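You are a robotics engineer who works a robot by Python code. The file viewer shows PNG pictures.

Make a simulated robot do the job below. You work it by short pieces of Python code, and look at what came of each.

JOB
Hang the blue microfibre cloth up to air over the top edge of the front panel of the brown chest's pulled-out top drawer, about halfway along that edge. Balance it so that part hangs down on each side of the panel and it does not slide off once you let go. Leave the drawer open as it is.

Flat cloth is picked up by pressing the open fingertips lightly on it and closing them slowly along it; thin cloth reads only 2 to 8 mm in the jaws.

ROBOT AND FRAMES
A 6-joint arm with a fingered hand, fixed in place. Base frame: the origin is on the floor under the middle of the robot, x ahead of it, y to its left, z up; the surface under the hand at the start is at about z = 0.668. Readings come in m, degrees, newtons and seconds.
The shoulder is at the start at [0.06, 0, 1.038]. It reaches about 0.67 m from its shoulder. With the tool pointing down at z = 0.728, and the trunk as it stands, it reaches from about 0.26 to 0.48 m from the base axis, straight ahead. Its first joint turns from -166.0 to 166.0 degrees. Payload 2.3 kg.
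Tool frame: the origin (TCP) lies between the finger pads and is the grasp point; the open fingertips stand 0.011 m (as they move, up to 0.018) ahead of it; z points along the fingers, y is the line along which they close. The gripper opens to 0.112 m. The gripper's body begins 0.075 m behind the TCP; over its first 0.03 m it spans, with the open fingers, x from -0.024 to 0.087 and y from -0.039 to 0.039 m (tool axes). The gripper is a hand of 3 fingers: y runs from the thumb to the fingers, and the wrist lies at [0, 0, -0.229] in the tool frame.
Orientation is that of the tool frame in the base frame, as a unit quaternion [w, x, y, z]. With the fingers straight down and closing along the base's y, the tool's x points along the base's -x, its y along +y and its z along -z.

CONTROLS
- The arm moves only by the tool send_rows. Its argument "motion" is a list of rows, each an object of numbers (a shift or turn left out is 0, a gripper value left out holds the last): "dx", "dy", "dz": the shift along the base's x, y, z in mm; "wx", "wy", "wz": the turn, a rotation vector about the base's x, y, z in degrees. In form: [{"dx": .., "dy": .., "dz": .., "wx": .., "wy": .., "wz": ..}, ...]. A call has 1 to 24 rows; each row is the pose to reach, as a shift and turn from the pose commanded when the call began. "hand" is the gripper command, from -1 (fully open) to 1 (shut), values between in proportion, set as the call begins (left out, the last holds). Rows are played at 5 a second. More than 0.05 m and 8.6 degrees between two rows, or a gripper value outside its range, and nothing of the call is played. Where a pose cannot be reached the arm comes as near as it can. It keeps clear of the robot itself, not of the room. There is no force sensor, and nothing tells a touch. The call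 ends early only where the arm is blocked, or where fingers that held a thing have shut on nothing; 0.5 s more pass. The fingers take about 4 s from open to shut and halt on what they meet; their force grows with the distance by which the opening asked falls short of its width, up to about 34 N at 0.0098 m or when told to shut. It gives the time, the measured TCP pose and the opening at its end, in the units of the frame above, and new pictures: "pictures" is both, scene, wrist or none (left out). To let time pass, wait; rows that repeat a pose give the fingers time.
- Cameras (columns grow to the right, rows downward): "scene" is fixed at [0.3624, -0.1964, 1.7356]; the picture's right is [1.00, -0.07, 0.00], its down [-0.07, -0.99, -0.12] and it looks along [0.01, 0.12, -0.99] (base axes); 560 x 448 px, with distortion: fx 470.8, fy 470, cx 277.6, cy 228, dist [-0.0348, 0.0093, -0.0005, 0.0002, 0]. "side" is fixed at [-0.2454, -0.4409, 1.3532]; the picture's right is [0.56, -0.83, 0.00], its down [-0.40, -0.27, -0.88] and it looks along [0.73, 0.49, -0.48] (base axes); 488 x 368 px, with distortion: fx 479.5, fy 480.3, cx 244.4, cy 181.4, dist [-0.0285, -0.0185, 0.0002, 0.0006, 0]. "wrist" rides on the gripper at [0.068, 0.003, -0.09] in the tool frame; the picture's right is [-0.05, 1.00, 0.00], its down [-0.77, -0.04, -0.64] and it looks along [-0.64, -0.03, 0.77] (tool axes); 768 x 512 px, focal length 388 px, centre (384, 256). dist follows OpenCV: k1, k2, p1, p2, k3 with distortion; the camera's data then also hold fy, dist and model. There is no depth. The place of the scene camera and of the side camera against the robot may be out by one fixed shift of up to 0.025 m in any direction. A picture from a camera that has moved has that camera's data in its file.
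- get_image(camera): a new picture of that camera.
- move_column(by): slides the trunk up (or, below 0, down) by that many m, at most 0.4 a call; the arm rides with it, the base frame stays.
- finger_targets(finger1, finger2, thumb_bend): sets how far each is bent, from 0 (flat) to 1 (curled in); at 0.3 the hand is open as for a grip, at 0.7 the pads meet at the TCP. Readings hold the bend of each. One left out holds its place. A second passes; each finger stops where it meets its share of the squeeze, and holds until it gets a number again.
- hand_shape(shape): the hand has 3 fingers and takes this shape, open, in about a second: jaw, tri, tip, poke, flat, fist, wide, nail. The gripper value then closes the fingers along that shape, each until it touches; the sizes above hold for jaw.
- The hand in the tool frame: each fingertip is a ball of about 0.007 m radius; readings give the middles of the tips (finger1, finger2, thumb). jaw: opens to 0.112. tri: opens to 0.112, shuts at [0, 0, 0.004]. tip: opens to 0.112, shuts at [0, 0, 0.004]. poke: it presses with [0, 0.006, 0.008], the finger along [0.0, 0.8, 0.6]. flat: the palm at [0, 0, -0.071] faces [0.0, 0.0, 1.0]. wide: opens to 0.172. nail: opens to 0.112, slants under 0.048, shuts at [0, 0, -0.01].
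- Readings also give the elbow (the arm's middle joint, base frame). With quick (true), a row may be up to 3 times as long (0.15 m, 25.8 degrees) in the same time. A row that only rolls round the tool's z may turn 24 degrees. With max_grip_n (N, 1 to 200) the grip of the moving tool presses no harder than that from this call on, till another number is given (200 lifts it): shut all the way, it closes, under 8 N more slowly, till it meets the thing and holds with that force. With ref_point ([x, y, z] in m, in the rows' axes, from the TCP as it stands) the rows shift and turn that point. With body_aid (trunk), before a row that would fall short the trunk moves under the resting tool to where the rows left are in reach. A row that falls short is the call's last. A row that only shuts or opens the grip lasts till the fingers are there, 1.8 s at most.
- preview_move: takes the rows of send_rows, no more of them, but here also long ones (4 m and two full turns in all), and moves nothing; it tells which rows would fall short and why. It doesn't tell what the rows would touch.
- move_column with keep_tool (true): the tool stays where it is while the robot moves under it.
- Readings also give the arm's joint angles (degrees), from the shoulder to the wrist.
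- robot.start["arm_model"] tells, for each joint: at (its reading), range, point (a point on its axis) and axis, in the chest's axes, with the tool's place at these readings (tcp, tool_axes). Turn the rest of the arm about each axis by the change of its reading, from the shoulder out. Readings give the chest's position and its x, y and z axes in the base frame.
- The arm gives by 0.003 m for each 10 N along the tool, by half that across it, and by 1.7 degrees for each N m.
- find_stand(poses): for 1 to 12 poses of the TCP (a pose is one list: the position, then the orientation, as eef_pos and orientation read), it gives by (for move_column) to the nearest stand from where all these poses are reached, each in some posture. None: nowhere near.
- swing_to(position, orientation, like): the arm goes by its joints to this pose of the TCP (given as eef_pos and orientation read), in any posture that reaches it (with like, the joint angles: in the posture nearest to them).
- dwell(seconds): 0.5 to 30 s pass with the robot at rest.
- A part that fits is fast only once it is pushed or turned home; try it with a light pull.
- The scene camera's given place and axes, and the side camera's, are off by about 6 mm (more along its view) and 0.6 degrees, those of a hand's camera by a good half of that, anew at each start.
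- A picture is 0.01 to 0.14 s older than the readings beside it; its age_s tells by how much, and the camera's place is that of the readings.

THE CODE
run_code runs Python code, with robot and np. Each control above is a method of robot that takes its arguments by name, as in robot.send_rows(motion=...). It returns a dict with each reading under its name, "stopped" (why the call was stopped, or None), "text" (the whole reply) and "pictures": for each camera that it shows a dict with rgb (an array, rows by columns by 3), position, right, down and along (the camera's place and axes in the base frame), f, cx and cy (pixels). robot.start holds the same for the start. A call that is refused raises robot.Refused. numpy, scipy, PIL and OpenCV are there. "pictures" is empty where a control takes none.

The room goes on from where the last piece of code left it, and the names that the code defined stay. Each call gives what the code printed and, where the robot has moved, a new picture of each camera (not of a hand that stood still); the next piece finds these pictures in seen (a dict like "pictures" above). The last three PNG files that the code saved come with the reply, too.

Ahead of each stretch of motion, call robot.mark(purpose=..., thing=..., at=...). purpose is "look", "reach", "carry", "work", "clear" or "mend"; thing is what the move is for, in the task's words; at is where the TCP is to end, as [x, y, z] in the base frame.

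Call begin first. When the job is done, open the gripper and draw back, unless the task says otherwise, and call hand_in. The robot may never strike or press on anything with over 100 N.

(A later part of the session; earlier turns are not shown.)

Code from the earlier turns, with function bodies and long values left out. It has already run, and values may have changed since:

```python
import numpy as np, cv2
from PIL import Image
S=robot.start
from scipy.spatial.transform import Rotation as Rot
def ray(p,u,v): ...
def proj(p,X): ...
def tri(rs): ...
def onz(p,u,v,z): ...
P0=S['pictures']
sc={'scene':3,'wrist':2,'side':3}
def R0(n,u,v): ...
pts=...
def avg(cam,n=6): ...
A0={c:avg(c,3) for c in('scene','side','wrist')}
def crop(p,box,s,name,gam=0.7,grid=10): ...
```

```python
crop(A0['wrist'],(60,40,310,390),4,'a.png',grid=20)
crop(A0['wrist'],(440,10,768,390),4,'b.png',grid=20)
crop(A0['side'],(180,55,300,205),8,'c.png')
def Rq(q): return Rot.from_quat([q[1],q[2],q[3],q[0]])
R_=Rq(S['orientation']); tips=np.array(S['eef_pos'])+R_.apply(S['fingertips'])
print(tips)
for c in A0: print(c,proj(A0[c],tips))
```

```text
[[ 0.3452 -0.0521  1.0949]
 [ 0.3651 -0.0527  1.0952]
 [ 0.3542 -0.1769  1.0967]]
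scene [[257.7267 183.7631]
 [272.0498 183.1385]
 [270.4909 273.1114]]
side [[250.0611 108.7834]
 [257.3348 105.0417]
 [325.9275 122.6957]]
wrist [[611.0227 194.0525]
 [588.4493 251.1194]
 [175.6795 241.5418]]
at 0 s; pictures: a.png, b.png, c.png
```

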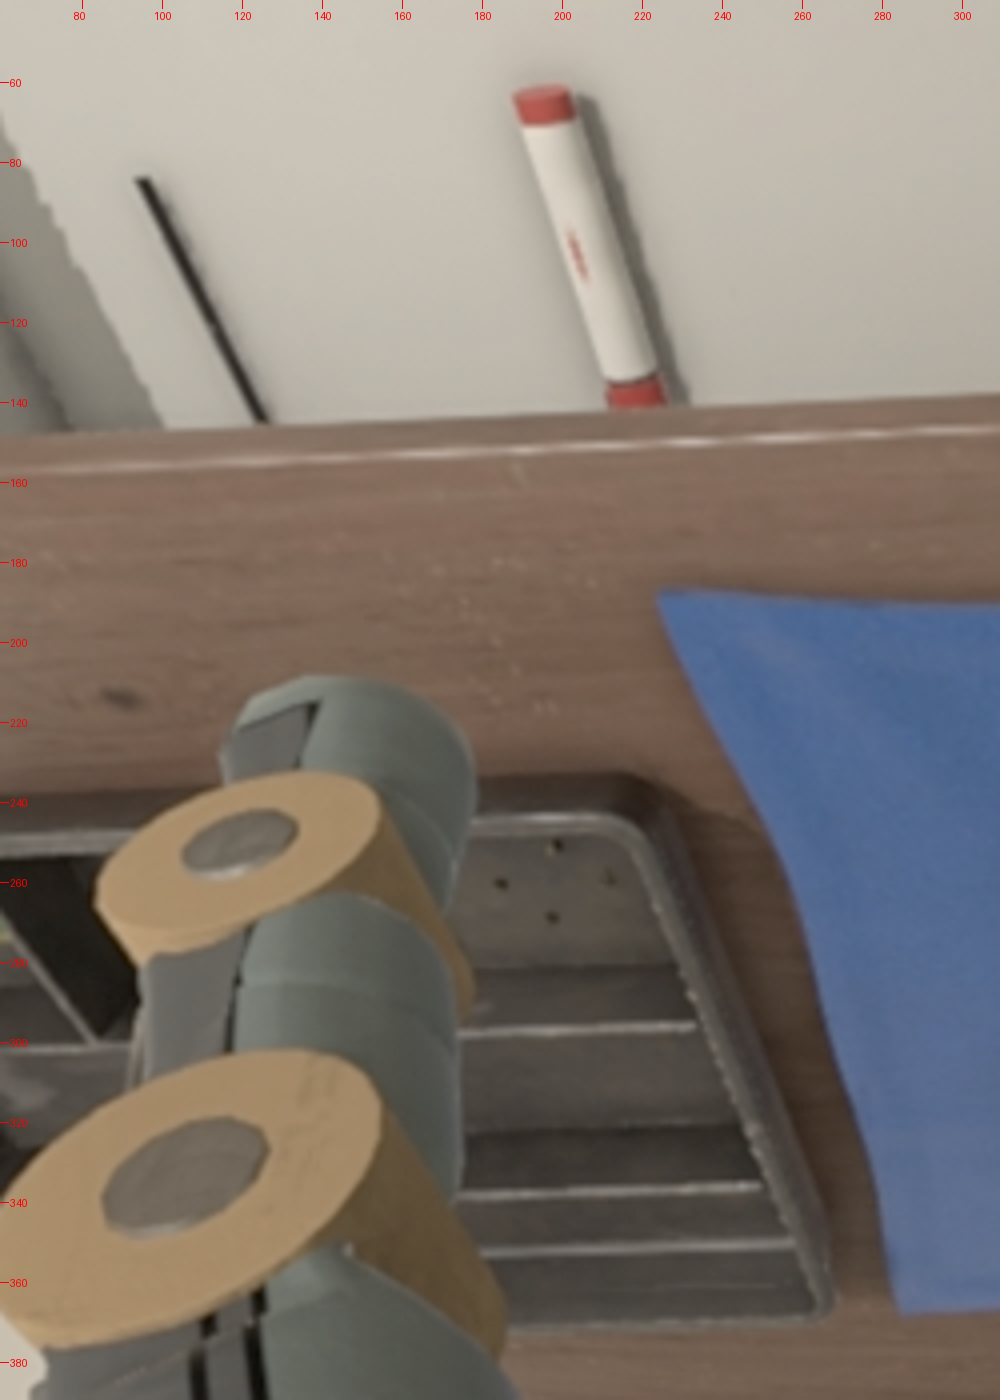

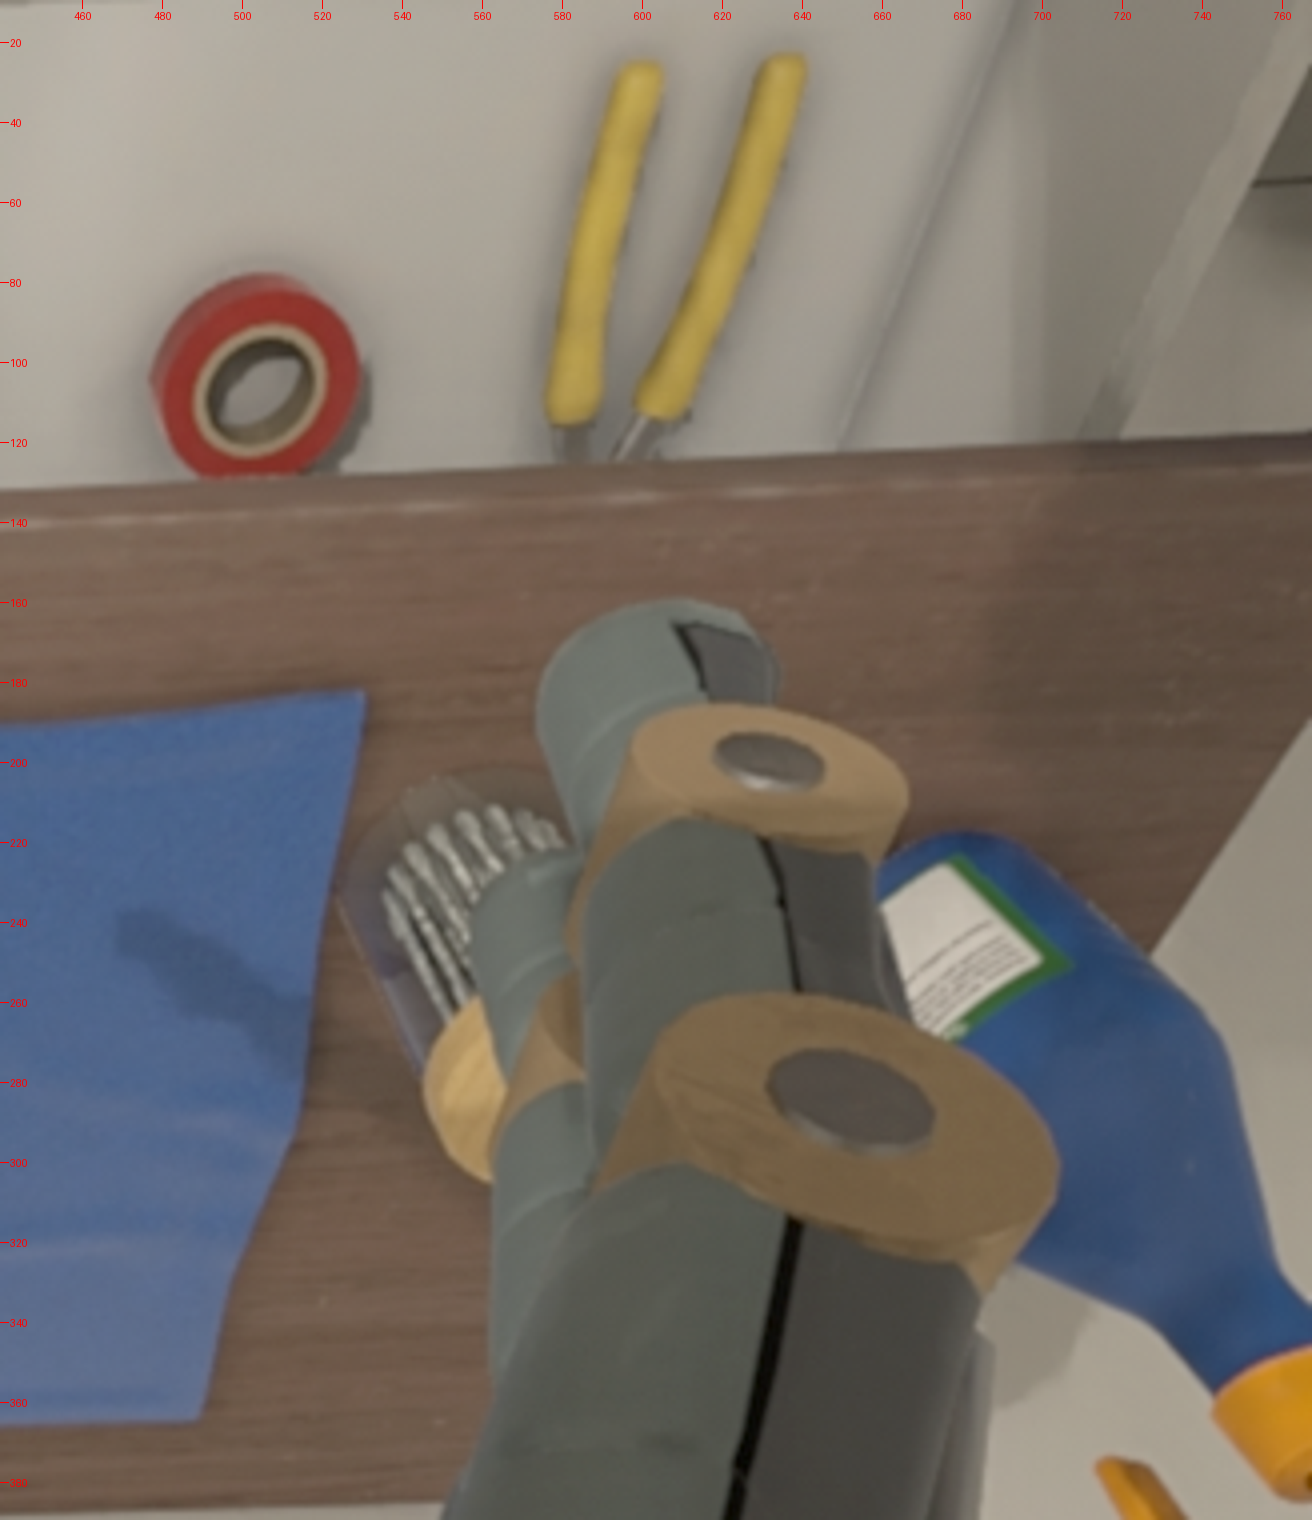

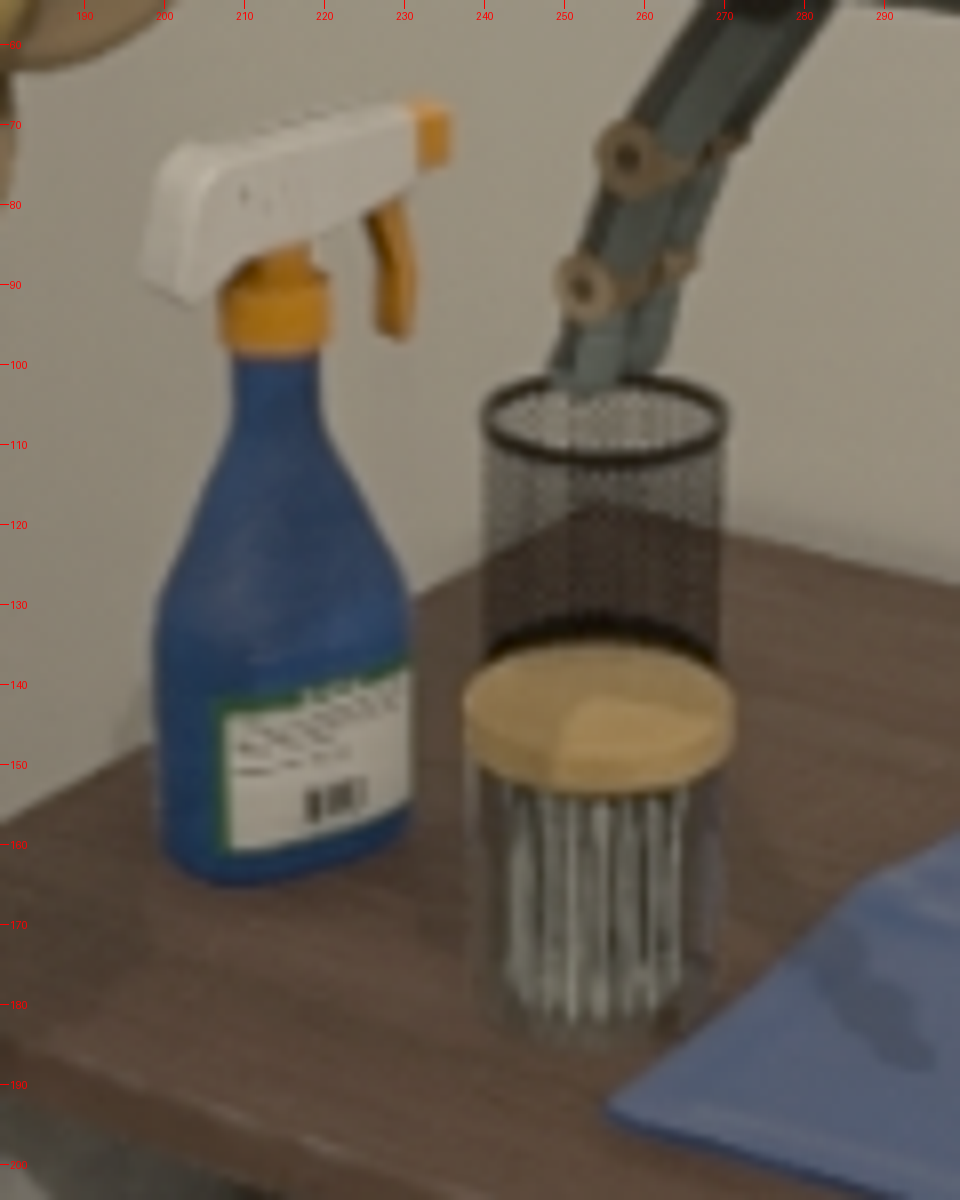

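```python
from scipy.optimize import least_squares
views={'scene':dict(p=A0['scene'],cam='scene'),'side':dict(p=A0['side'],cam='side'),'w0':dict(p=A0['wrist'],cam='wrist')}
obs={
'NL':dict(scene=(345.3,170.3),w0=(530.7,182),side=(255.3,193)),
'NR':dict(scene=(355.3,338),w0=(223.7,187.5),side=(402,246.5)),
'FL':dict(scene=(507.3,160.8),w0=(489.5,364.3),side=(321.8,143.2)),
'FR':dict(scene=(524.2,326.5),w0=(284.3,367.7)),
'marker':dict(scene=(305.3,359),w0=(194.8,62.8),side=(402.4,348.3)),
'logo':dict(scene=(326.5,358.5),w0=(204,103.5),side=(411.5,329.4)),
'tie':dict(scene=(319.2,422.2),w0=(95,84)),
'pl1':dict(scene=(281.2,131),w0=(635.5,23.5)),
'pl2':dict(scene=(282,147.7),w0=(599.8,25.2)),
'pl1b':dict(w0=(604.5,113),side=(203.5,233.5)),
'pl2b':dict(w0=(582.3,114.5),side=(212.7,236.5)),
'tape':dict(w0=(504.5,106.8),side=(245.7,252.3)),
'topNL':dict(scene=(309.8,50.8),side=(150.5,173.7)),
'topFL':dict(scene=(524,38.5),side=(254.3,117)),
'jar':dict(scene=(383.2,133.3),side=(254.4,141.6)),
'cup':dict(scene=(479.7,64.6),side=(255,106.8)),
'knot':dict(scene=(377.3,424.5),w0=(89.3,214)),
'spot':dict(scene=(401.3,364.7),w0=(198.3,251),side=(453.8,228.3)),
'barcode':dict(scene=(382.2,91.5),side=(221.3,154.5)),
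'trigger':dict(scene=(424.6,55.3),side=(228.8,96.3),w0=(717,375.5)),
'lab':dict(scene=(369.3,76.3),side=(207.5,143.7),w0=(700,249)),
}
known=[(tips[2],'scene',(279.7,283.5),1.5),(tips[2],'side',(329.7,114.5),1.2),(tips[0],'side',(252.5,100.3),1.2),(tips[1],'side',(259,97.5),1.5),
       (tips[0],'w0',(603,188),4),(tips[1],'w0',(583,248),5),(tips[2],'w0',(151,234),5)]
zpri={'tie':(0.670,0.003),'marker':(0.677,0.003),'pl1':(0.674,0.004),'pl2':(0.674,0.004)}
ontop={'NL':0.002,'NR':0.002,'FL':0.002,'FR':0.002,'topNL':0,'topFL':0,'knot':0}
def corr(p,cam,x):
    i={'scene':3,'side':9,'wrist':15}[cam]
    M=np.stack([p['right'],p['down'],p['along']],1)
    q=dict(p); q['position']=p['position']+M@x[i:i+3]+(x[:3] if cam!='wrist' else 0)
    M2=M@Rot.from_rotvec(x[i+3:i+6]).as_matrix()
    q['right'],q['down'],q['along']=M2.T
    return q
def fit(shared=True):
    names=list(obs)
    X0=np.array([tri([ray(views[v]['p'],*uv) for v,uv in obs[n].items()])[0] for n in names])
    def res(x):
        C={v:corr(d['p'],d['cam'],x) for v,d in views.items()}
        X=x[22:].reshape(-1,3); r=[]
        for n,Xi in zip(names,X):
            for v,uv in obs[n].items(): r+=list((proj(C[v],Xi)[0]-uv)/(0.6 if v in('scene','side') else 0.9))
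            if n in zpri: r.append((Xi[2]-zpri[n][0])/zpri[n][1])
            if n in ontop: r.append((Xi[2]-x[21]-ontop[n])/0.0015)
        for Xi,v,uv,s in known: r+=list((proj(C[v],Xi)[0]-uv)/s)
        r+=list(x[:3]/0.013)
        s=np.array([.004,.004,.007]) if shared else np.array([.014,.014,.015])
        for i in(3,9): r+=list(x[i:i+3]/s)+list(x[i+3:i+6]/np.radians(.45))
        r+=list(x[15:18]/np.array([.0025,.0025,.004]))+list(x[18:21]/np.radians(.3))
        return np.array(r)
    o=least_squares(res,np.r_[np.zeros(21),0.82,X0.ravel()],loss='soft_l1',x_scale=0.01)
    cov=np.linalg.inv(o.jac.T@o.jac)
    x=o.x
    print('cost',o.cost,'n',len(o.fun),'shift',x[:3],'ztop',x[21],'+-',cov[21,21]**.5)
    for c,i in(('scene',3),('side',9),('wrist',15)): print(c,x[i:i+3],np.degrees(x[i+3:i+6]))
    return x,dict(zip(names,x[22:].reshape(-1,3)))
for sh in(False,True):
    xc,L=fit(sh)
    for k,v in L.items(): print('  ',k,v)
```

```text
cost 29.96874163400718 n 146 shift [-0.0066  0.0048 -0.0068] ztop 0.8212066528476917 +- 0.0021992819194023784
scene [-0.0053 -0.0074  0.0035] [ 0.2247 -0.1251 -0.2025]
side [ 0.0003  0.0063 -0.0004] [0.0371 0.2659 0.1599]
wrist [0.0032 0.0014 0.0035] [-0.0271  0.429   0.0277]
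   NL [0.4982 0.0383 0.8241]
   NR [ 0.4889 -0.285   0.8231]
   FL [0.822  0.0365 0.8232]
   FR [ 0.812  -0.2878  0.8238]
   marker [ 0.3991 -0.3383  0.6775]
   logo [ 0.4442 -0.3394  0.6858]
   tie [ 0.4192 -0.4755  0.6701]
   pl1 [0.3824 0.1793 0.6742]
   pl2 [0.382  0.1388 0.6743]
   pl1b [0.4834 0.1743 0.6775]
   pl2b [0.4829 0.1449 0.6802]
   tape [0.4649 0.0389 0.6896]
   topNL [0.4483 0.2954 0.8206]
   topFL [0.8945 0.2943 0.8205]
   jar [0.5574 0.0791 0.9147]
   cup [0.7489 0.1993 0.9131]
   knot [ 0.5162 -0.4458  0.8212]
   spot [ 0.5687 -0.3385  0.8334]
   barcode [0.5815 0.1874 0.8452]
   trigger [0.6251 0.1922 0.9778]
   lab [0.5514 0.2041 0.8796]
cost 31.036889876256076 n 146 shift [-0.0095  0.0075 -0.0107] ztop 0.8212456063416166 +- 0.0021514402985185685
scene [-0.0014 -0.0036  0.0001] [ 0.3346 -0.1713 -0.1252]
side [ 0.0023  0.0015 -0.0007] [-0.0094  0.3824  0.2273]
wrist [0.0033 0.0014 0.0037] [-0.0024  0.3893  0.1059]
   NL [0.4983 0.0381 0.8241]
   NR [ 0.4885 -0.2849  0.8232]
   FL [0.8217 0.0357 0.8232]
   FR [ 0.8109 -0.2881  0.8238]
   marker [ 0.3986 -0.3379  0.6776]
   logo [ 0.4437 -0.3391  0.6859]
   tie [ 0.4185 -0.4749  0.6703]
   pl1 [0.3827 0.1794 0.6742]
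   pl2 [0.3823 0.1389 0.6743]
   pl1b [0.4836 0.1741 0.6777]
   pl2b [0.4831 0.1447 0.6804]
   tape [0.4649 0.0388 0.6898]
   topNL [0.4488 0.2952 0.8207]
   topFL [0.8947 0.2932 0.8206]
   jar [0.5575 0.0785 0.9147]
   cup [0.7492 0.1985 0.9129]
   knot [ 0.5154 -0.4455  0.8212]
   spot [ 0.5681 -0.3385  0.8333]
   barcode [0.5818 0.1869 0.8452]
   trigger [0.6254 0.1916 0.9778]
   lab [0.5517 0.2036 0.8797]
at 0 s; pictures: none, as the robot has not moved
```

```python
C={v:corr(d['p'],d['cam'],xc) for v,d in views.items()}
def plane(p,uvs):
    D=np.array([ray(p,*uv)[1] for uv in uvs]); n=np.linalg.svd(D)[2][-1]; return n,n@p['position']
def line_at(pl1,pl2,y):
    return np.linalg.solve(np.array([pl1[0],pl2[0],[0,1,0]]),[pl1[1],pl2[1],y])
inner=(plane(C['scene'],[(228.8,67.5),(233.8,162),(238.5,235),(249.8,446)]),plane(C['side'],[(130,229),(200,261.5),(299,306.5),(435,367)]))
outer=(plane(C['scene'],[(220.8,68),(225.7,162),(229.3,235),(240.8,446)]),plane(C['side'],[(216,276),(299,314.5),(410,365)]))
for y in(.25,-.15,-.45): print(line_at(*inner,y),line_at(*outer,y))
for z in (0.79,0.797): print('end',onz(C['scene'],225,67.7,z))
print('box side',onz(C['scene'],270,87,.77),onz(C['scene'],260,108,.668),onz(C['scene'],241,108.5,.668),onz(C['scene'],260,446,.668))
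print('floor/wall left',onz(C['w0'],693,10,.668),onz(C['w0'],650,120,.668))
print('floor/wall right',onz(C['w0'],0,13,.668),onz(C['w0'],77,146,.668))
for z in (.70,.72,.74): print('knob',onz(C['scene'],229.5,385.5,z))
o,d=ray(C['side'],226.5,355); print('knob2',o+d*(0.245-o[0])/d[0],o+d*(0.42-o[0])/d[0])
for uv in[(216,341),(265,367)]:
    o,d=ray(C['side'],*uv); print('panel bottom',o+d*(0.265-o[0])/d[0])
print('top edge',onz(C['scene'],324,232,.821),onz(C['scene'],340,446,.821))
print('trunk',[onz(C['scene'],*uv,.88) for uv in[(186,125),(191,250),(150,258),(150,108)]])
print('base',[onz(C['scene'],*uv,z) for uv in[(231,290),(105,298)] for z in(.1,.25)])
print('trunk corner',tri([ray(C['scene'],189,252),ray(C['side'],213,287)]))
crop(A0['scene'],(0,90,260,320),5,'a.png')
crop(A0['wrist'],(0,0,200,200),5,'b.png',grid=20)
```

```text
[0.28   0.25   0.7984] [0.2631 0.25   0.7986]
[ 0.278  -0.15    0.7948] [ 0.2608 -0.15    0.7958]
[ 0.2764 -0.45    0.792 ] [ 0.2591 -0.45    0.7937]
end [0.2712 0.2862 0.79  ]
end [0.2718 0.2826 0.797 ]
box side [0.3631 0.2453 0.77  ] [0.3374 0.241  0.668 ] [0.2928 0.243  0.668 ] [ 0.2877 -0.5159  0.668 ]
floor/wall left [0.3732 0.2439 0.668 ] [0.4998 0.2443 0.668 ]
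floor/wall right [ 0.3392 -0.5442  0.668 ] [ 0.4981 -0.5443  0.668 ]
knob [ 0.2335 -0.3786  0.7   ]
knob [ 0.2358 -0.3748  0.72  ]
knob [ 0.2381 -0.371   0.74  ]
knob2 [ 0.245  -0.0635  0.6349] [0.42   0.0669 0.3874]
panel bottom [ 0.265  -0.0243  0.6299]
panel bottom [ 0.265  -0.135   0.6297]
top edge [ 0.4467 -0.0803  0.821 ] [ 0.4438 -0.4784  0.821 ]
trunk [array([0.2   , 0.1323, 0.88  ]), array([ 0.1987, -0.1029,  0.88  ]), array([ 0.1241, -0.1123,  0.88  ]), array([0.1335, 0.1708, 0.88  ])]
base [array([ 0.1881, -0.1741,  0.1   ]), array([ 0.2032, -0.1751,  0.25  ]), array([-0.2464, -0.172 ,  0.1   ]), array([-0.1912, -0.1732,  0.25  ])]
trunk corner (array([ 0.1859, -0.0964,  0.8554]), [0.0087, 0.0087])
at 0 s; pictures: a.png, b.png
```

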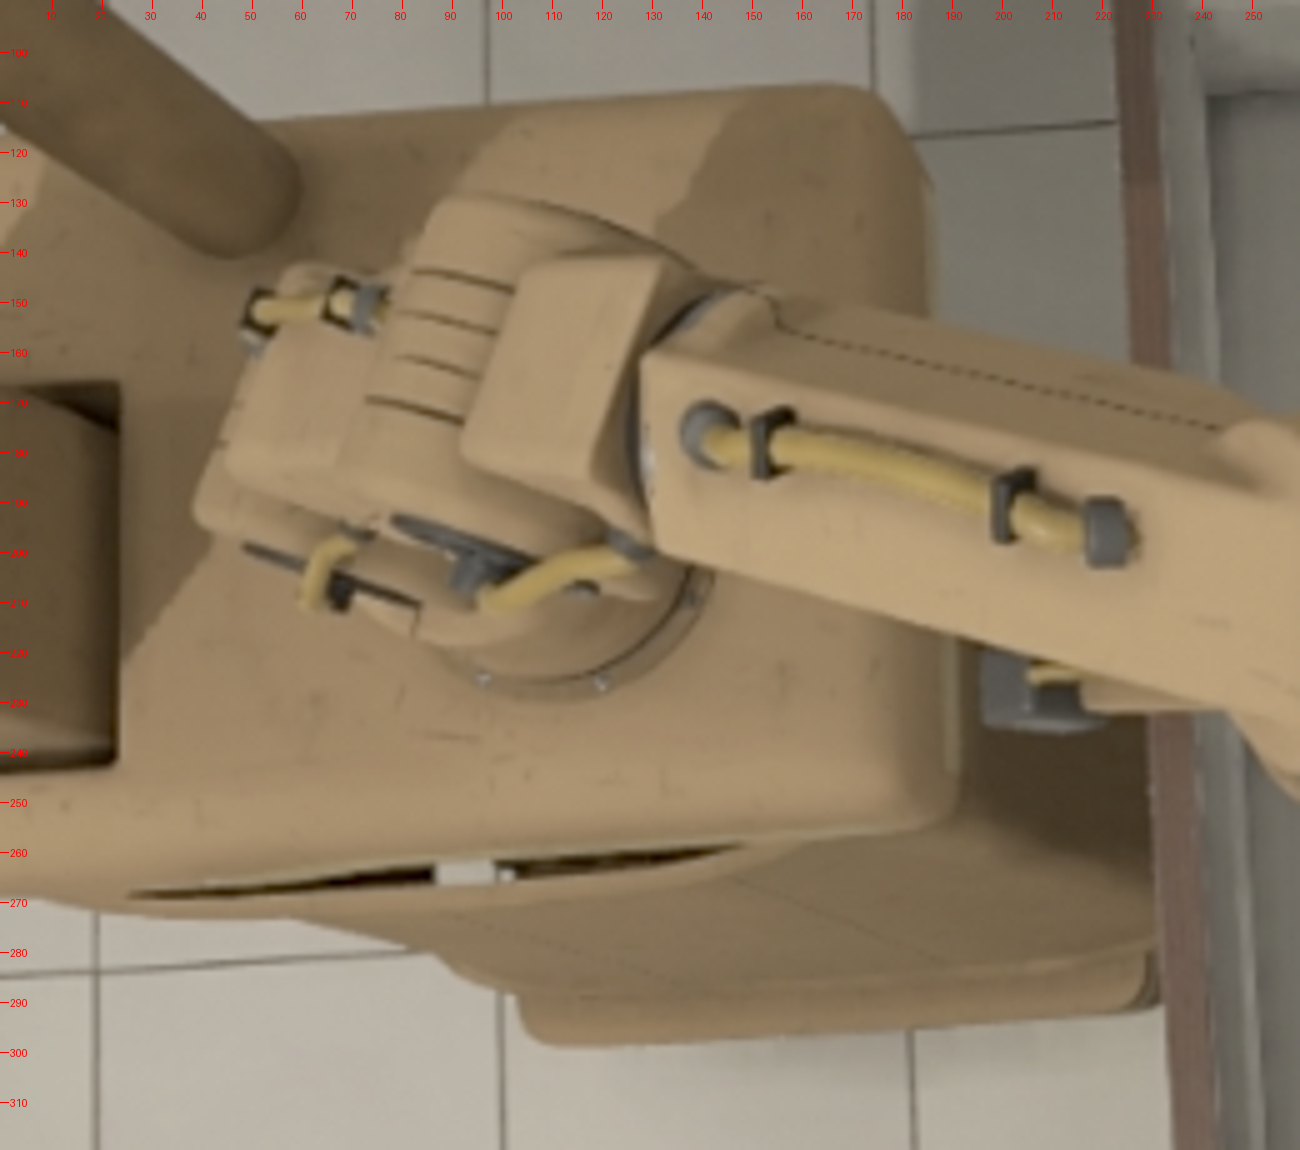

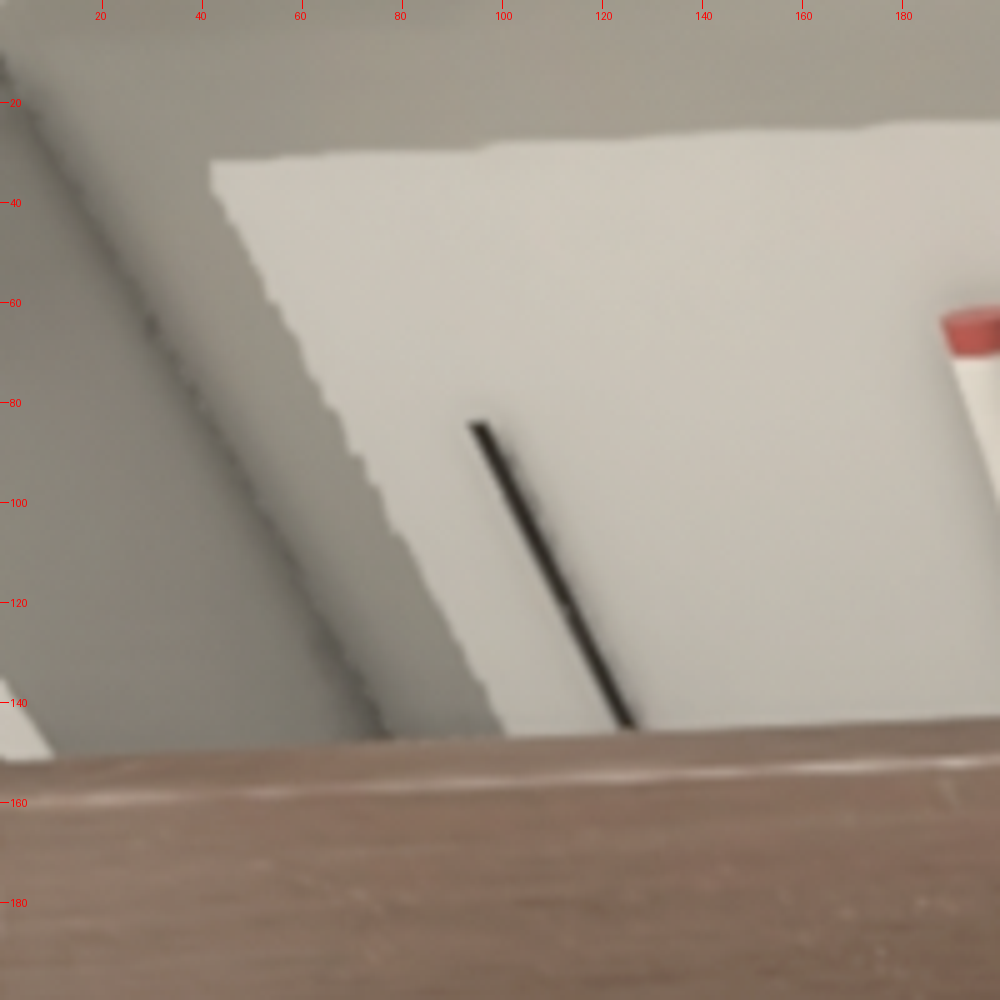

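```python
print([onz(C['scene'],*uv,.823) for uv in[(352.8,235),(353,250),(354,265)]], onz(C['w0'],380,189.3,.823))
Rdown=Rot.from_quat([0,1,0,0])
def ori(tilt,roll=0,yaw=0): return Rot.from_euler('z',yaw,degrees=True)*Rot.from_euler('x',roll,degrees=True)*Rot.from_euler('y',-tilt,degrees=True)*Rdown
def q_(R): x,y,z,w=R.as_quat(); return [w,x,y,z]
cmd=dict(p=np.array(S['eef_pos']),R=Rq(S['orientation']))
def rows_for(poses):
    out=[]
    for ps in poses:
        d=(np.array(ps[0])-cmd['p'])*1000; w=(ps[1]*cmd['R'].inv()).as_rotvec(degrees=True)
        r=dict(zip(['dx','dy','dz','wx','wy','wz'],[round(float(v),2) for v in np.r_[d,w]]))
        if len(ps)>2: r['hand']=float(ps[2])
        out.append(r)
    return out
print(ori(15).as_matrix())
for t in(10,12,14,16,18):
    r=robot.preview_move(motion=rows_for([([.49,-.122,.92],ori(t)),([.527,-.122,.832],ori(t))]))
    print(t,r['text'])
try:
    print(robot.preview_move(motion=[dict(dx=1,hand=0.0),dict(dx=2,hand=0.2)])['text'])
except Exception as e: print('E',e)
help(robot.send_rows)
```

```text
[array([ 0.5015, -0.0903,  0.823 ]), array([ 0.4993, -0.1193,  0.823 ]), array([ 0.4986, -0.1481,  0.823 ])] [ 0.499  -0.1203  0.823 ]
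[[-0.9659  0.      0.2588]
 [ 0.      1.      0.    ]
 [-0.2588  0.     -0.9659]]
10 every row is in reach
fingertips at the last pose, as now bent (base frame): [[0.519, -0.062, 0.825], [0.538, -0.062, 0.828], [0.529, -0.187, 0.827]]
12 every row is in reach
fingertips at the last pose, as now bent (base frame): [[0.519, -0.062, 0.824], [0.538, -0.062, 0.829], [0.529, -0.187, 0.827]]
14 every row is in reach
fingertips at the last pose, as now bent (base frame): [[0.519, -0.062, 0.824], [0.539, -0.062, 0.829], [0.529, -0.187, 0.827]]
16 every row is in reach
fingertips at the last pose, as now bent (base frame): [[0.519, -0.062, 0.824], [0.539, -0.062, 0.829], [0.529, -0.187, 0.827]]
18 every row is in reach
fingertips at the last pose, as now bent (base frame): [[0.52, -0.062, 0.824], [0.539, -0.062, 0.83], [0.529, -0.187, 0.827]]
E a row must be an object with the names that the interface gives
Help on function call in module __main__:

call(**given)
at 0 s; pictures: scene, wrist, side
```

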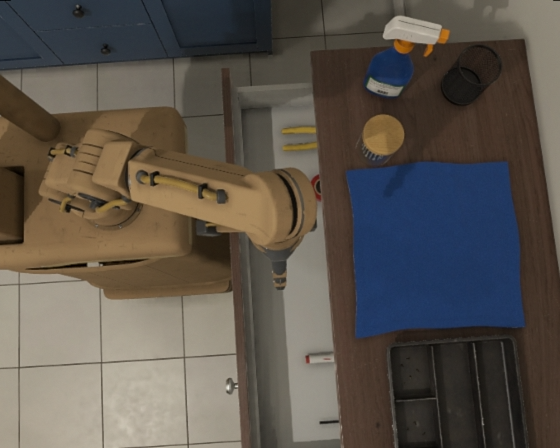

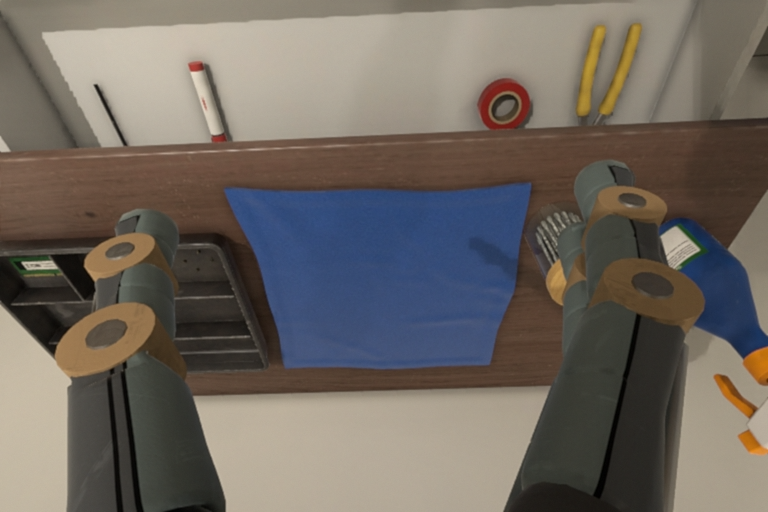

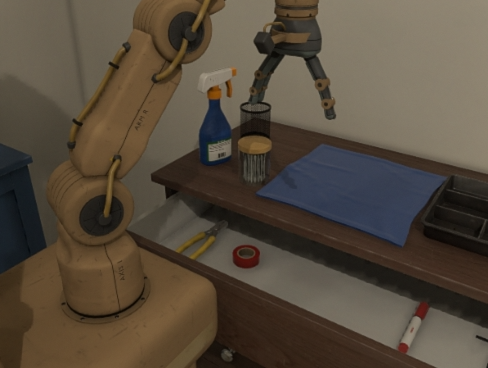

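```python
AM=S['arm_model']; q0=np.array(AM['at']); PT=np.array(AM['point']); AX=np.array(AM['axis']); chest0=np.array(S['chest position'])
def fk(q,dz=0):
    R=np.eye(3);t=np.zeros(3);js=[]
    for i in range(7):
        js.append(R@PT[i]+t)
        if i==2: continue
        Ri=Rot.from_rotvec(AX[i]/np.linalg.norm(AX[i])*np.radians(q[i]-q0[i])).as_matrix()
        t=t+R@(PT[i]-Ri@PT[i]); R=R@Ri
    c=chest0+[0,0,dz]
    return R@np.array(AM['tcp'])+t+c, Rot.from_matrix(R@np.array(AM['tool_axes']).T), np.array(js)+c
idx=[0,1,3,4,5,6]; RG=np.array(AM['range'])[idx]
def ik(p,R,qi,dz=0):
    def f(v):
        q=np.zeros(7);q[idx]=v; a,b,_=fk(q,dz); return np.r_[(a-p)*1000,(b*R.inv()).as_rotvec(degrees=True)*3]
    o=least_squares(f,np.clip(np.array(qi)[idx],RG[:,0]+1e-3,RG[:,1]-1e-3),bounds=(RG[:,0],RG[:,1])); q=np.zeros(7);q[idx]=o.x; return q,np.abs(o.fun).max()
for t in(4,6,8):
    print(t,robot.preview_move(motion=rows_for([([.49,-.122,.92],ori(t)),([.525,-.122,.832],ori(t))]))['text'][:200])
np.set_printoptions(precision=3,suppress=True,linewidth=150)
for dz in(0,-.1,-.2):
  for t in(8,10,12,15,20):
    q=q0
    for s in np.linspace(0,1,8):
        q,e=ik(cmd['p']*(1-s)+s*np.array([.525,-.122,.835]),ori(t*s),q,dz)
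    print(dz,t,q.round(0),round(e,1))
for dz in(0,-.1,-.2,-.3):
    q=q0
    for p in([.4,-.13,.93],[.3,-.15,.96],[.22,-.15,.94],[.16,-.15,.87],[.14,-.15,.8],[.17,-.15,.72]):
        q,e=ik(np.array(p),ori(10),q,dz); print(dz,p,q.round(0),round(e,1),fk(q,dz)[2][3])
```

```text
4 would fall short: row 2 (row 2: the arm is stretched; short by 0.083 m and 0.0 degrees; no clear posture reaches the last pose from here; it does with the tool turned by [0.0, -15.0, 0.0] degrees abou
6 would fall short: row 2 (row 2: the arm is stretched; short by 0.045 m and 0.0 degrees; no clear posture reaches the last pose from here; it does with the tool turned by [0.0, -15.0, 0.0] degrees abou
8 would fall short: row 2 (row 2: the arm is stretched; short by 0.018 m and 0.0 degrees; no clear posture reaches the last pose from here; it does with the tool turned by [0.0, -15.0, 0.0] degrees abou
0 8 [  16.   80.    0.   16.  -25.   91. -133.] 3.2
0 10 [  16.   77.    0.   22.  -22.   86. -132.] 0.0
0 12 [  16.   69.    0.   38.  -16.   73. -128.] 0.0
0 15 [  17.   64.    0.   50.  -11.   61. -126.] 0.0
0 20 [  18.   58.    0.   63.   -3.   47. -126.] 0.0
-0.1 8 [  16.   67.    0.   16.  -30.  104. -138.] 10.7
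-0.1 10 [  16.   67.    0.   16.  -29.  103. -138.] 7.1
-0.1 12 [  16.   67.    0.   16.  -28.  102. -138.] 3.5
-0.1 15 [  17.   60.    0.   31.  -22.   90. -134.] 0.0
-0.1 20 [  18.   49.    0.   53.  -12.   69. -129.] 0.0
-0.2 8 [  16.   55.    0.   16.  -35.  113. -142.] 27.6
-0.2 10 [  16.   55.    0.   16.  -34.  112. -142.] 24.1
-0.2 12 [  16.   55.    0.   16.  -32.  111. -142.] 20.6
-0.2 15 [  17.   55.    0.   16.  -31.  109. -141.] 15.3
-0.2 20 [  18.   55.    0.   16.  -28.  107. -141.] 6.4
0 [0.4, -0.13, 0.93] [  24.   26.    0.   92.  -11.   61. -133.] 0.0 [ 0.177 -0.05   1.23 ]
0 [0.3, -0.15, 0.96] [  37.    6.    0.  114.   -9.   62. -148.] 0.0 [ 0.102 -0.03   1.263]
0 [0.22, -0.15, 0.94] [  51.   -6.    0.  133.   -4.   55. -163.] 0.0 [ 0.064 -0.004  1.269]
0 [0.16, -0.15, 0.87] [  63.    2.    0.  147.    4.   33. -172.] 10.1 [ 0.078 -0.034  1.266]
0 [0.14, -0.15, 0.8] [  65.   24.    0.  147.   12.   12. -172.] 23.8 [ 0.111 -0.108  1.235]
0 [0.17, -0.15, 0.72] [  65.   52.    0.  145.  -18.  -26. -126.] 0.0 [ 0.144 -0.179  1.156]
-0.1 [0.4, -0.13, 0.93] [  24.   22.    0.   71.  -23.   92. -142.] 0.0 [ 0.165 -0.045  1.138]
-0.1 [0.3, -0.15, 0.96] [  37.    2.    0.   91.  -22.   95. -156.] 0.0 [ 0.091 -0.022  1.166]
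-0.1 [0.22, -0.15, 0.94] [  51.  -12.    0.  111.  -18.   89. -169.] 0.0 [0.047 0.017 1.168]
-0.1 [0.16, -0.15, 0.87] [  62.  -18.    0.  135.  -12.   68. -172.] 7.7 [0.04  0.038 1.165]
-0.1 [0.14, -0.15, 0.8] [  66.   -8.    0.  147.   -4.   44. -172.] 13.2 [0.06  0.002 1.169]
-0.1 [0.17, -0.15, 0.72] [  59.   18.    0.  147.   16.   16. -172.] 14.6 [ 0.111 -0.084  1.147]
-0.2 [0.4, -0.13, 0.93] [  24.   36.    0.   20.  -56.  149. -172.] 5.9 [ 0.205 -0.062  1.006]
-0.2 [0.3, -0.15, 0.96] [  36.    9.    0.   55.  -44.  133. -172.] 4.8 [ 0.111 -0.036  1.06 ]
-0.2 [0.22, -0.15, 0.94] [  45.  -11.    0.   84.  -37.  120. -172.] 10.9 [0.051 0.01  1.069]
-0.2 [0.16, -0.15, 0.87] [  55.  -22.    0.  112.  -28.   99. -172.] 13.4 [0.026 0.05  1.061]
-0.2 [0.14, -0.15, 0.8] [  62.  -23.    0.  131.  -19.   78. -172.] 14.0 [0.031 0.056 1.061]
-0.2 [0.17, -0.15, 0.72] [  62.  -10.    0.  143.   -2.   49. -172.] 4.1 [0.056 0.009 1.069]
-0.3 [0.4, -0.13, 0.93] [  24.   26.    0.   16.  -56.  150. -172.] 42.0 [ 0.177 -0.052  0.93 ]
-0.3 [0.3, -0.15, 0.96] [  34.    6.    0.   40.  -51.  142. -172.] 40.1 [ 0.103 -0.028  0.963]
-0.3 [0.22, -0.15, 0.94] [  38.  -10.    0.   61.  -52.  137. -172.] 33.6 [0.053 0.007 0.969]
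-0.3 [0.16, -0.15, 0.87] [  46.  -21.    0.   87.  -46.  124. -172.] 31.4 [0.022 0.04  0.963]
-0.3 [0.14, -0.15, 0.8] [  54.  -25.    0.  107.  -35.  107. -172.] 22.3 [0.018 0.058 0.958]
-0.3 [0.17, -0.15, 0.72] [  58.  -20.    0.  123.  -19.   84. -172.] 7.1 [0.034 0.044 0.964]
at 0 s; pictures: scene, wrist, side
```

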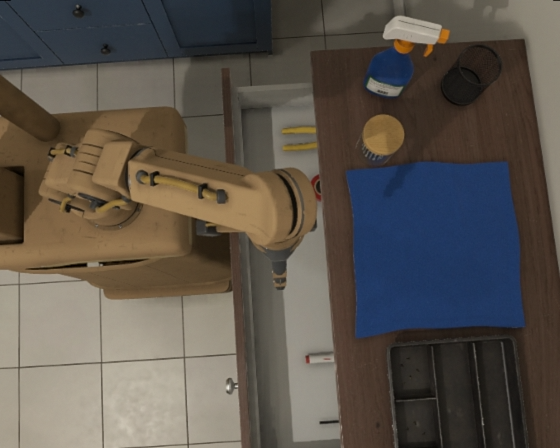

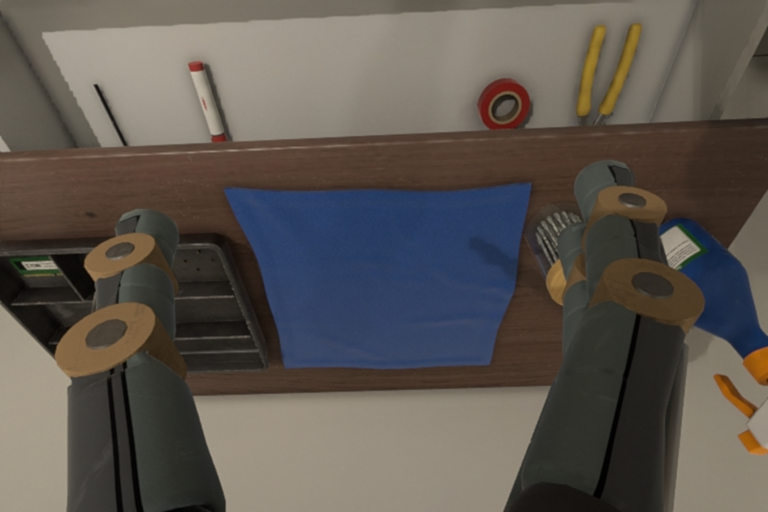

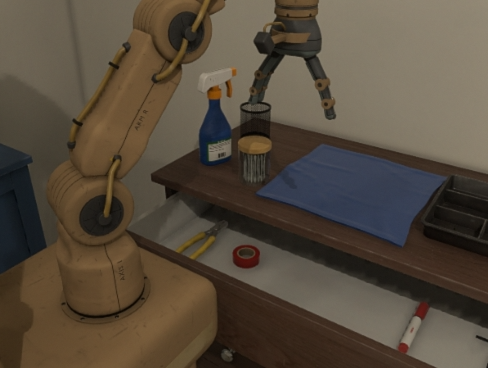

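```python
import time
from PIL import ImageDraw
N=17; Lc=.322; h=Lc/(N-1)
I,J=np.meshgrid(range(N),range(N),indexing='ij'); ID=I*N+J
def groups(di,dj):
    a=[(i*N+j,(i+di)*N+j+dj,i,j) for i in range(N) for j in range(N) if 0<=i+di<N and 0<=j+dj<N]
    a=np.array(a); k=(a[:,2]//di)%2 if di else (a[:,3]//dj)%2
    return [(a[k==c,0],a[k==c,1],h*np.hypot(di,dj)) for c in(0,1)]
Gs=groups(1,0)+groups(0,1); Gd=groups(1,1)+groups(1,-1)
boxes=[([.446,-.6,.798],[.9,.295,.821]),([.26,-.583,.63],[.278,.283,.796]),([.27,-.55,.65],[.29,.25,.77]),([.27,-.55,.6],[.7,.25,.668])]
def simulate(path,kb=300.,mu=.7,ks=.3,after=1.5,X=None):
    # path: list of (t,pos)
    X=np.stack([.499+I*h,-.123-Lc/2+J*h,.824+0*I],-1).reshape(-1,3).astype(float); X[:,2]+=np.random.RandomState(0).rand(N*N)*.001
    V=np.zeros_like(X); dt=1/800.; ts=np.array([p[0] for p in path]); ps=np.array([p[1] for p in path])
    pins=np.array([ID[1,6],ID[2,6],ID[1,10],ID[2,10]]); off0=X[pins]-ps[0]; off1=off0.copy(); off1[:,1]=[-.003,-.003,.003,.003]
    X[ID[:4,7:10].ravel(),2]+=.003
    snaps=[]; t=-.6; nxt=0
    while t<ts[-1]+after:
        Y=X.reshape(N,N,3); F=np.zeros_like(Y)
        c=Y[2:]-2*Y[1:-1]+Y[:-2]; F[2:]-=c;F[:-2]-=c;F[1:-1]+=2*c
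        c=Y[:,2:]-2*Y[:,1:-1]+Y[:,:-2]; F[:,2:]-=c;F[:,:-2]-=c;F[:,1:-1]+=2*c
        V+=dt*(kb*F.reshape(-1,3)+[0,0,-9.81]); V*=1-4*dt; Xo=X; X=X+V*dt
        pp=np.array([np.interp(t,ts,ps[:,k]) for k in range(3)]); s=min(1,(t+.6)/.5)
        for it in range(2):
            if t<ts[-1]: X[pins]=pp+off0*(1-s)+off1*s
            for G,k in((Gs,1.),(Gd,ks)) if it==0 else ((Gs,1.),):
                for a,b,l in G:
                    d=X[b]-X[a]; n=np.sqrt((d*d).sum(1))[:,None]; c=.5*k*d*(1-l/n); X[a]+=c; X[b]-=c
        for lo,hi in boxes:
            lo=np.array(lo)-.004;hi=np.array(hi)+[.004,.004,.003]
            m=np.where(((X>lo)&(X<hi)).all(1))[0]
            if len(m):
                D=np.c_[X[m]-lo,hi-X[m]]; k=D.argmin(1); pen=D.min(1); n=np.zeros((len(m),3)); n[range(len(m)),k%3]=np.where(k<3,-1,1)
                X[m]+=n*pen[:,None]; d=X[m]-Xo[m]; d-=n*(d*n).sum(1)[:,None]; dn=np.linalg.norm(d,axis=1)+1e-12
                X[m]-=d*np.minimum(1,mu*pen/dn)[:,None]
        V=(X-Xo)/dt; t+=dt
        if nxt<len(ts) and t>=ts[nxt]: snaps.append(X.copy()); nxt+=1
    snaps.append(X.copy()); return snaps
def draw(snaps,name):
    W=300; im=Image.new('RGB',(W*len(snaps),3*240),'white'); d=ImageDraw.Draw(im)
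    for k,X in enumerate(snaps):
        for r,f in enumerate([lambda p:((p[0]-.1)*400,(1.17-p[2])*400),lambda p:((p[0]-.1)*400,(.15-p[1])*400),lambda p:((.2-p[1])*400,(1.17-p[2])*400)]):
            g=lambda p:(f(p)[0]+k*W,f(p)[1]+r*240)
            for lo,hi in boxes[:4 if r==0 else 2]:
                lo=np.maximum(lo,[0,-.4,0]);hi=np.minimum(hi,[.84,.12,2]);a,b=g(lo),g(hi); d.rectangle([min(a[0],b[0]),min(a[1],b[1]),max(a[0],b[0]),max(a[1],b[1])],outline='brown')
            for a,b,l in Gs:
                for i,j in zip(a,b): d.line([g(X[i]),g(X[j])],fill='red' if max(i,j)<N else 'blue')
    im.save(name)
def stats(X):
    o=X[:,0]<.26;i=X[:,0]>.278;t=X[:,2]>.785
    print('out',o.mean().round(2),'in',i.mean().round(2),'zmin',X[o,2].min() if o.any() else None,X[i,2].min() if i.any() else None,'top y',(X[t,1].min(),X[t,1].max()) if t.any() else None)
t0=time.time()
pA=[(0,[.527,-.123,.826]),(1,[.46,-.135,.91]),(2,[.35,-.15,.95]),(3,[.26,-.15,.95]),(3.7,[.19,-.15,.90]),(4.4,[.155,-.15,.82]),(5,[.165,-.15,.76])]
sA=simulate(pA); draw(sA[2:],'a.png'); stats(sA[-1]); print(time.time()-t0)
pB=[(0,[.527,-.123,.826]),(1,[.48,-.135,.95]),(2.5,[.33,-.15,1.09]),(3.5,[.30,-.15,.98]),(4.5,[.19,-.15,.90]),(5.2,[.155,-.15,.82]),(5.8,[.165,-.15,.76])]
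sB=simulate(pB); draw(sB[2:],'b.png'); stats(sB[-1])
pC=[(0,[.527,-.123,.826]),(1,[.46,-.135,.87]),(2,[.35,-.15,.90]),(3,[.26,-.15,.90]),(3.7,[.19,-.15,.87]),(4.4,[.14,-.15,.82]),(5,[.16,-.15,.76])]
sC=simulate(pC); draw(sC[2:],'c.png'); stats(sC[-1])
```

```text
out 0.39 in 0.55 zmin 0.6699315468249111 0.671 top y (np.float64(-0.23952515201281957), np.float64(-0.051009478721334496))
2.9963929653167725
out 0.43 in 0.52 zmin 0.6569447696337156 0.671 top y (np.float64(-0.2061933125906524), np.float64(-0.11517394886297204))
out 0.31 in 0.6 zmin 0.7182011384782758 0.671 top y (np.float64(-0.2399858314613395), np.float64(-0.05516763384645027))
at 0 s; pictures: a.png, b.png, c.png
```

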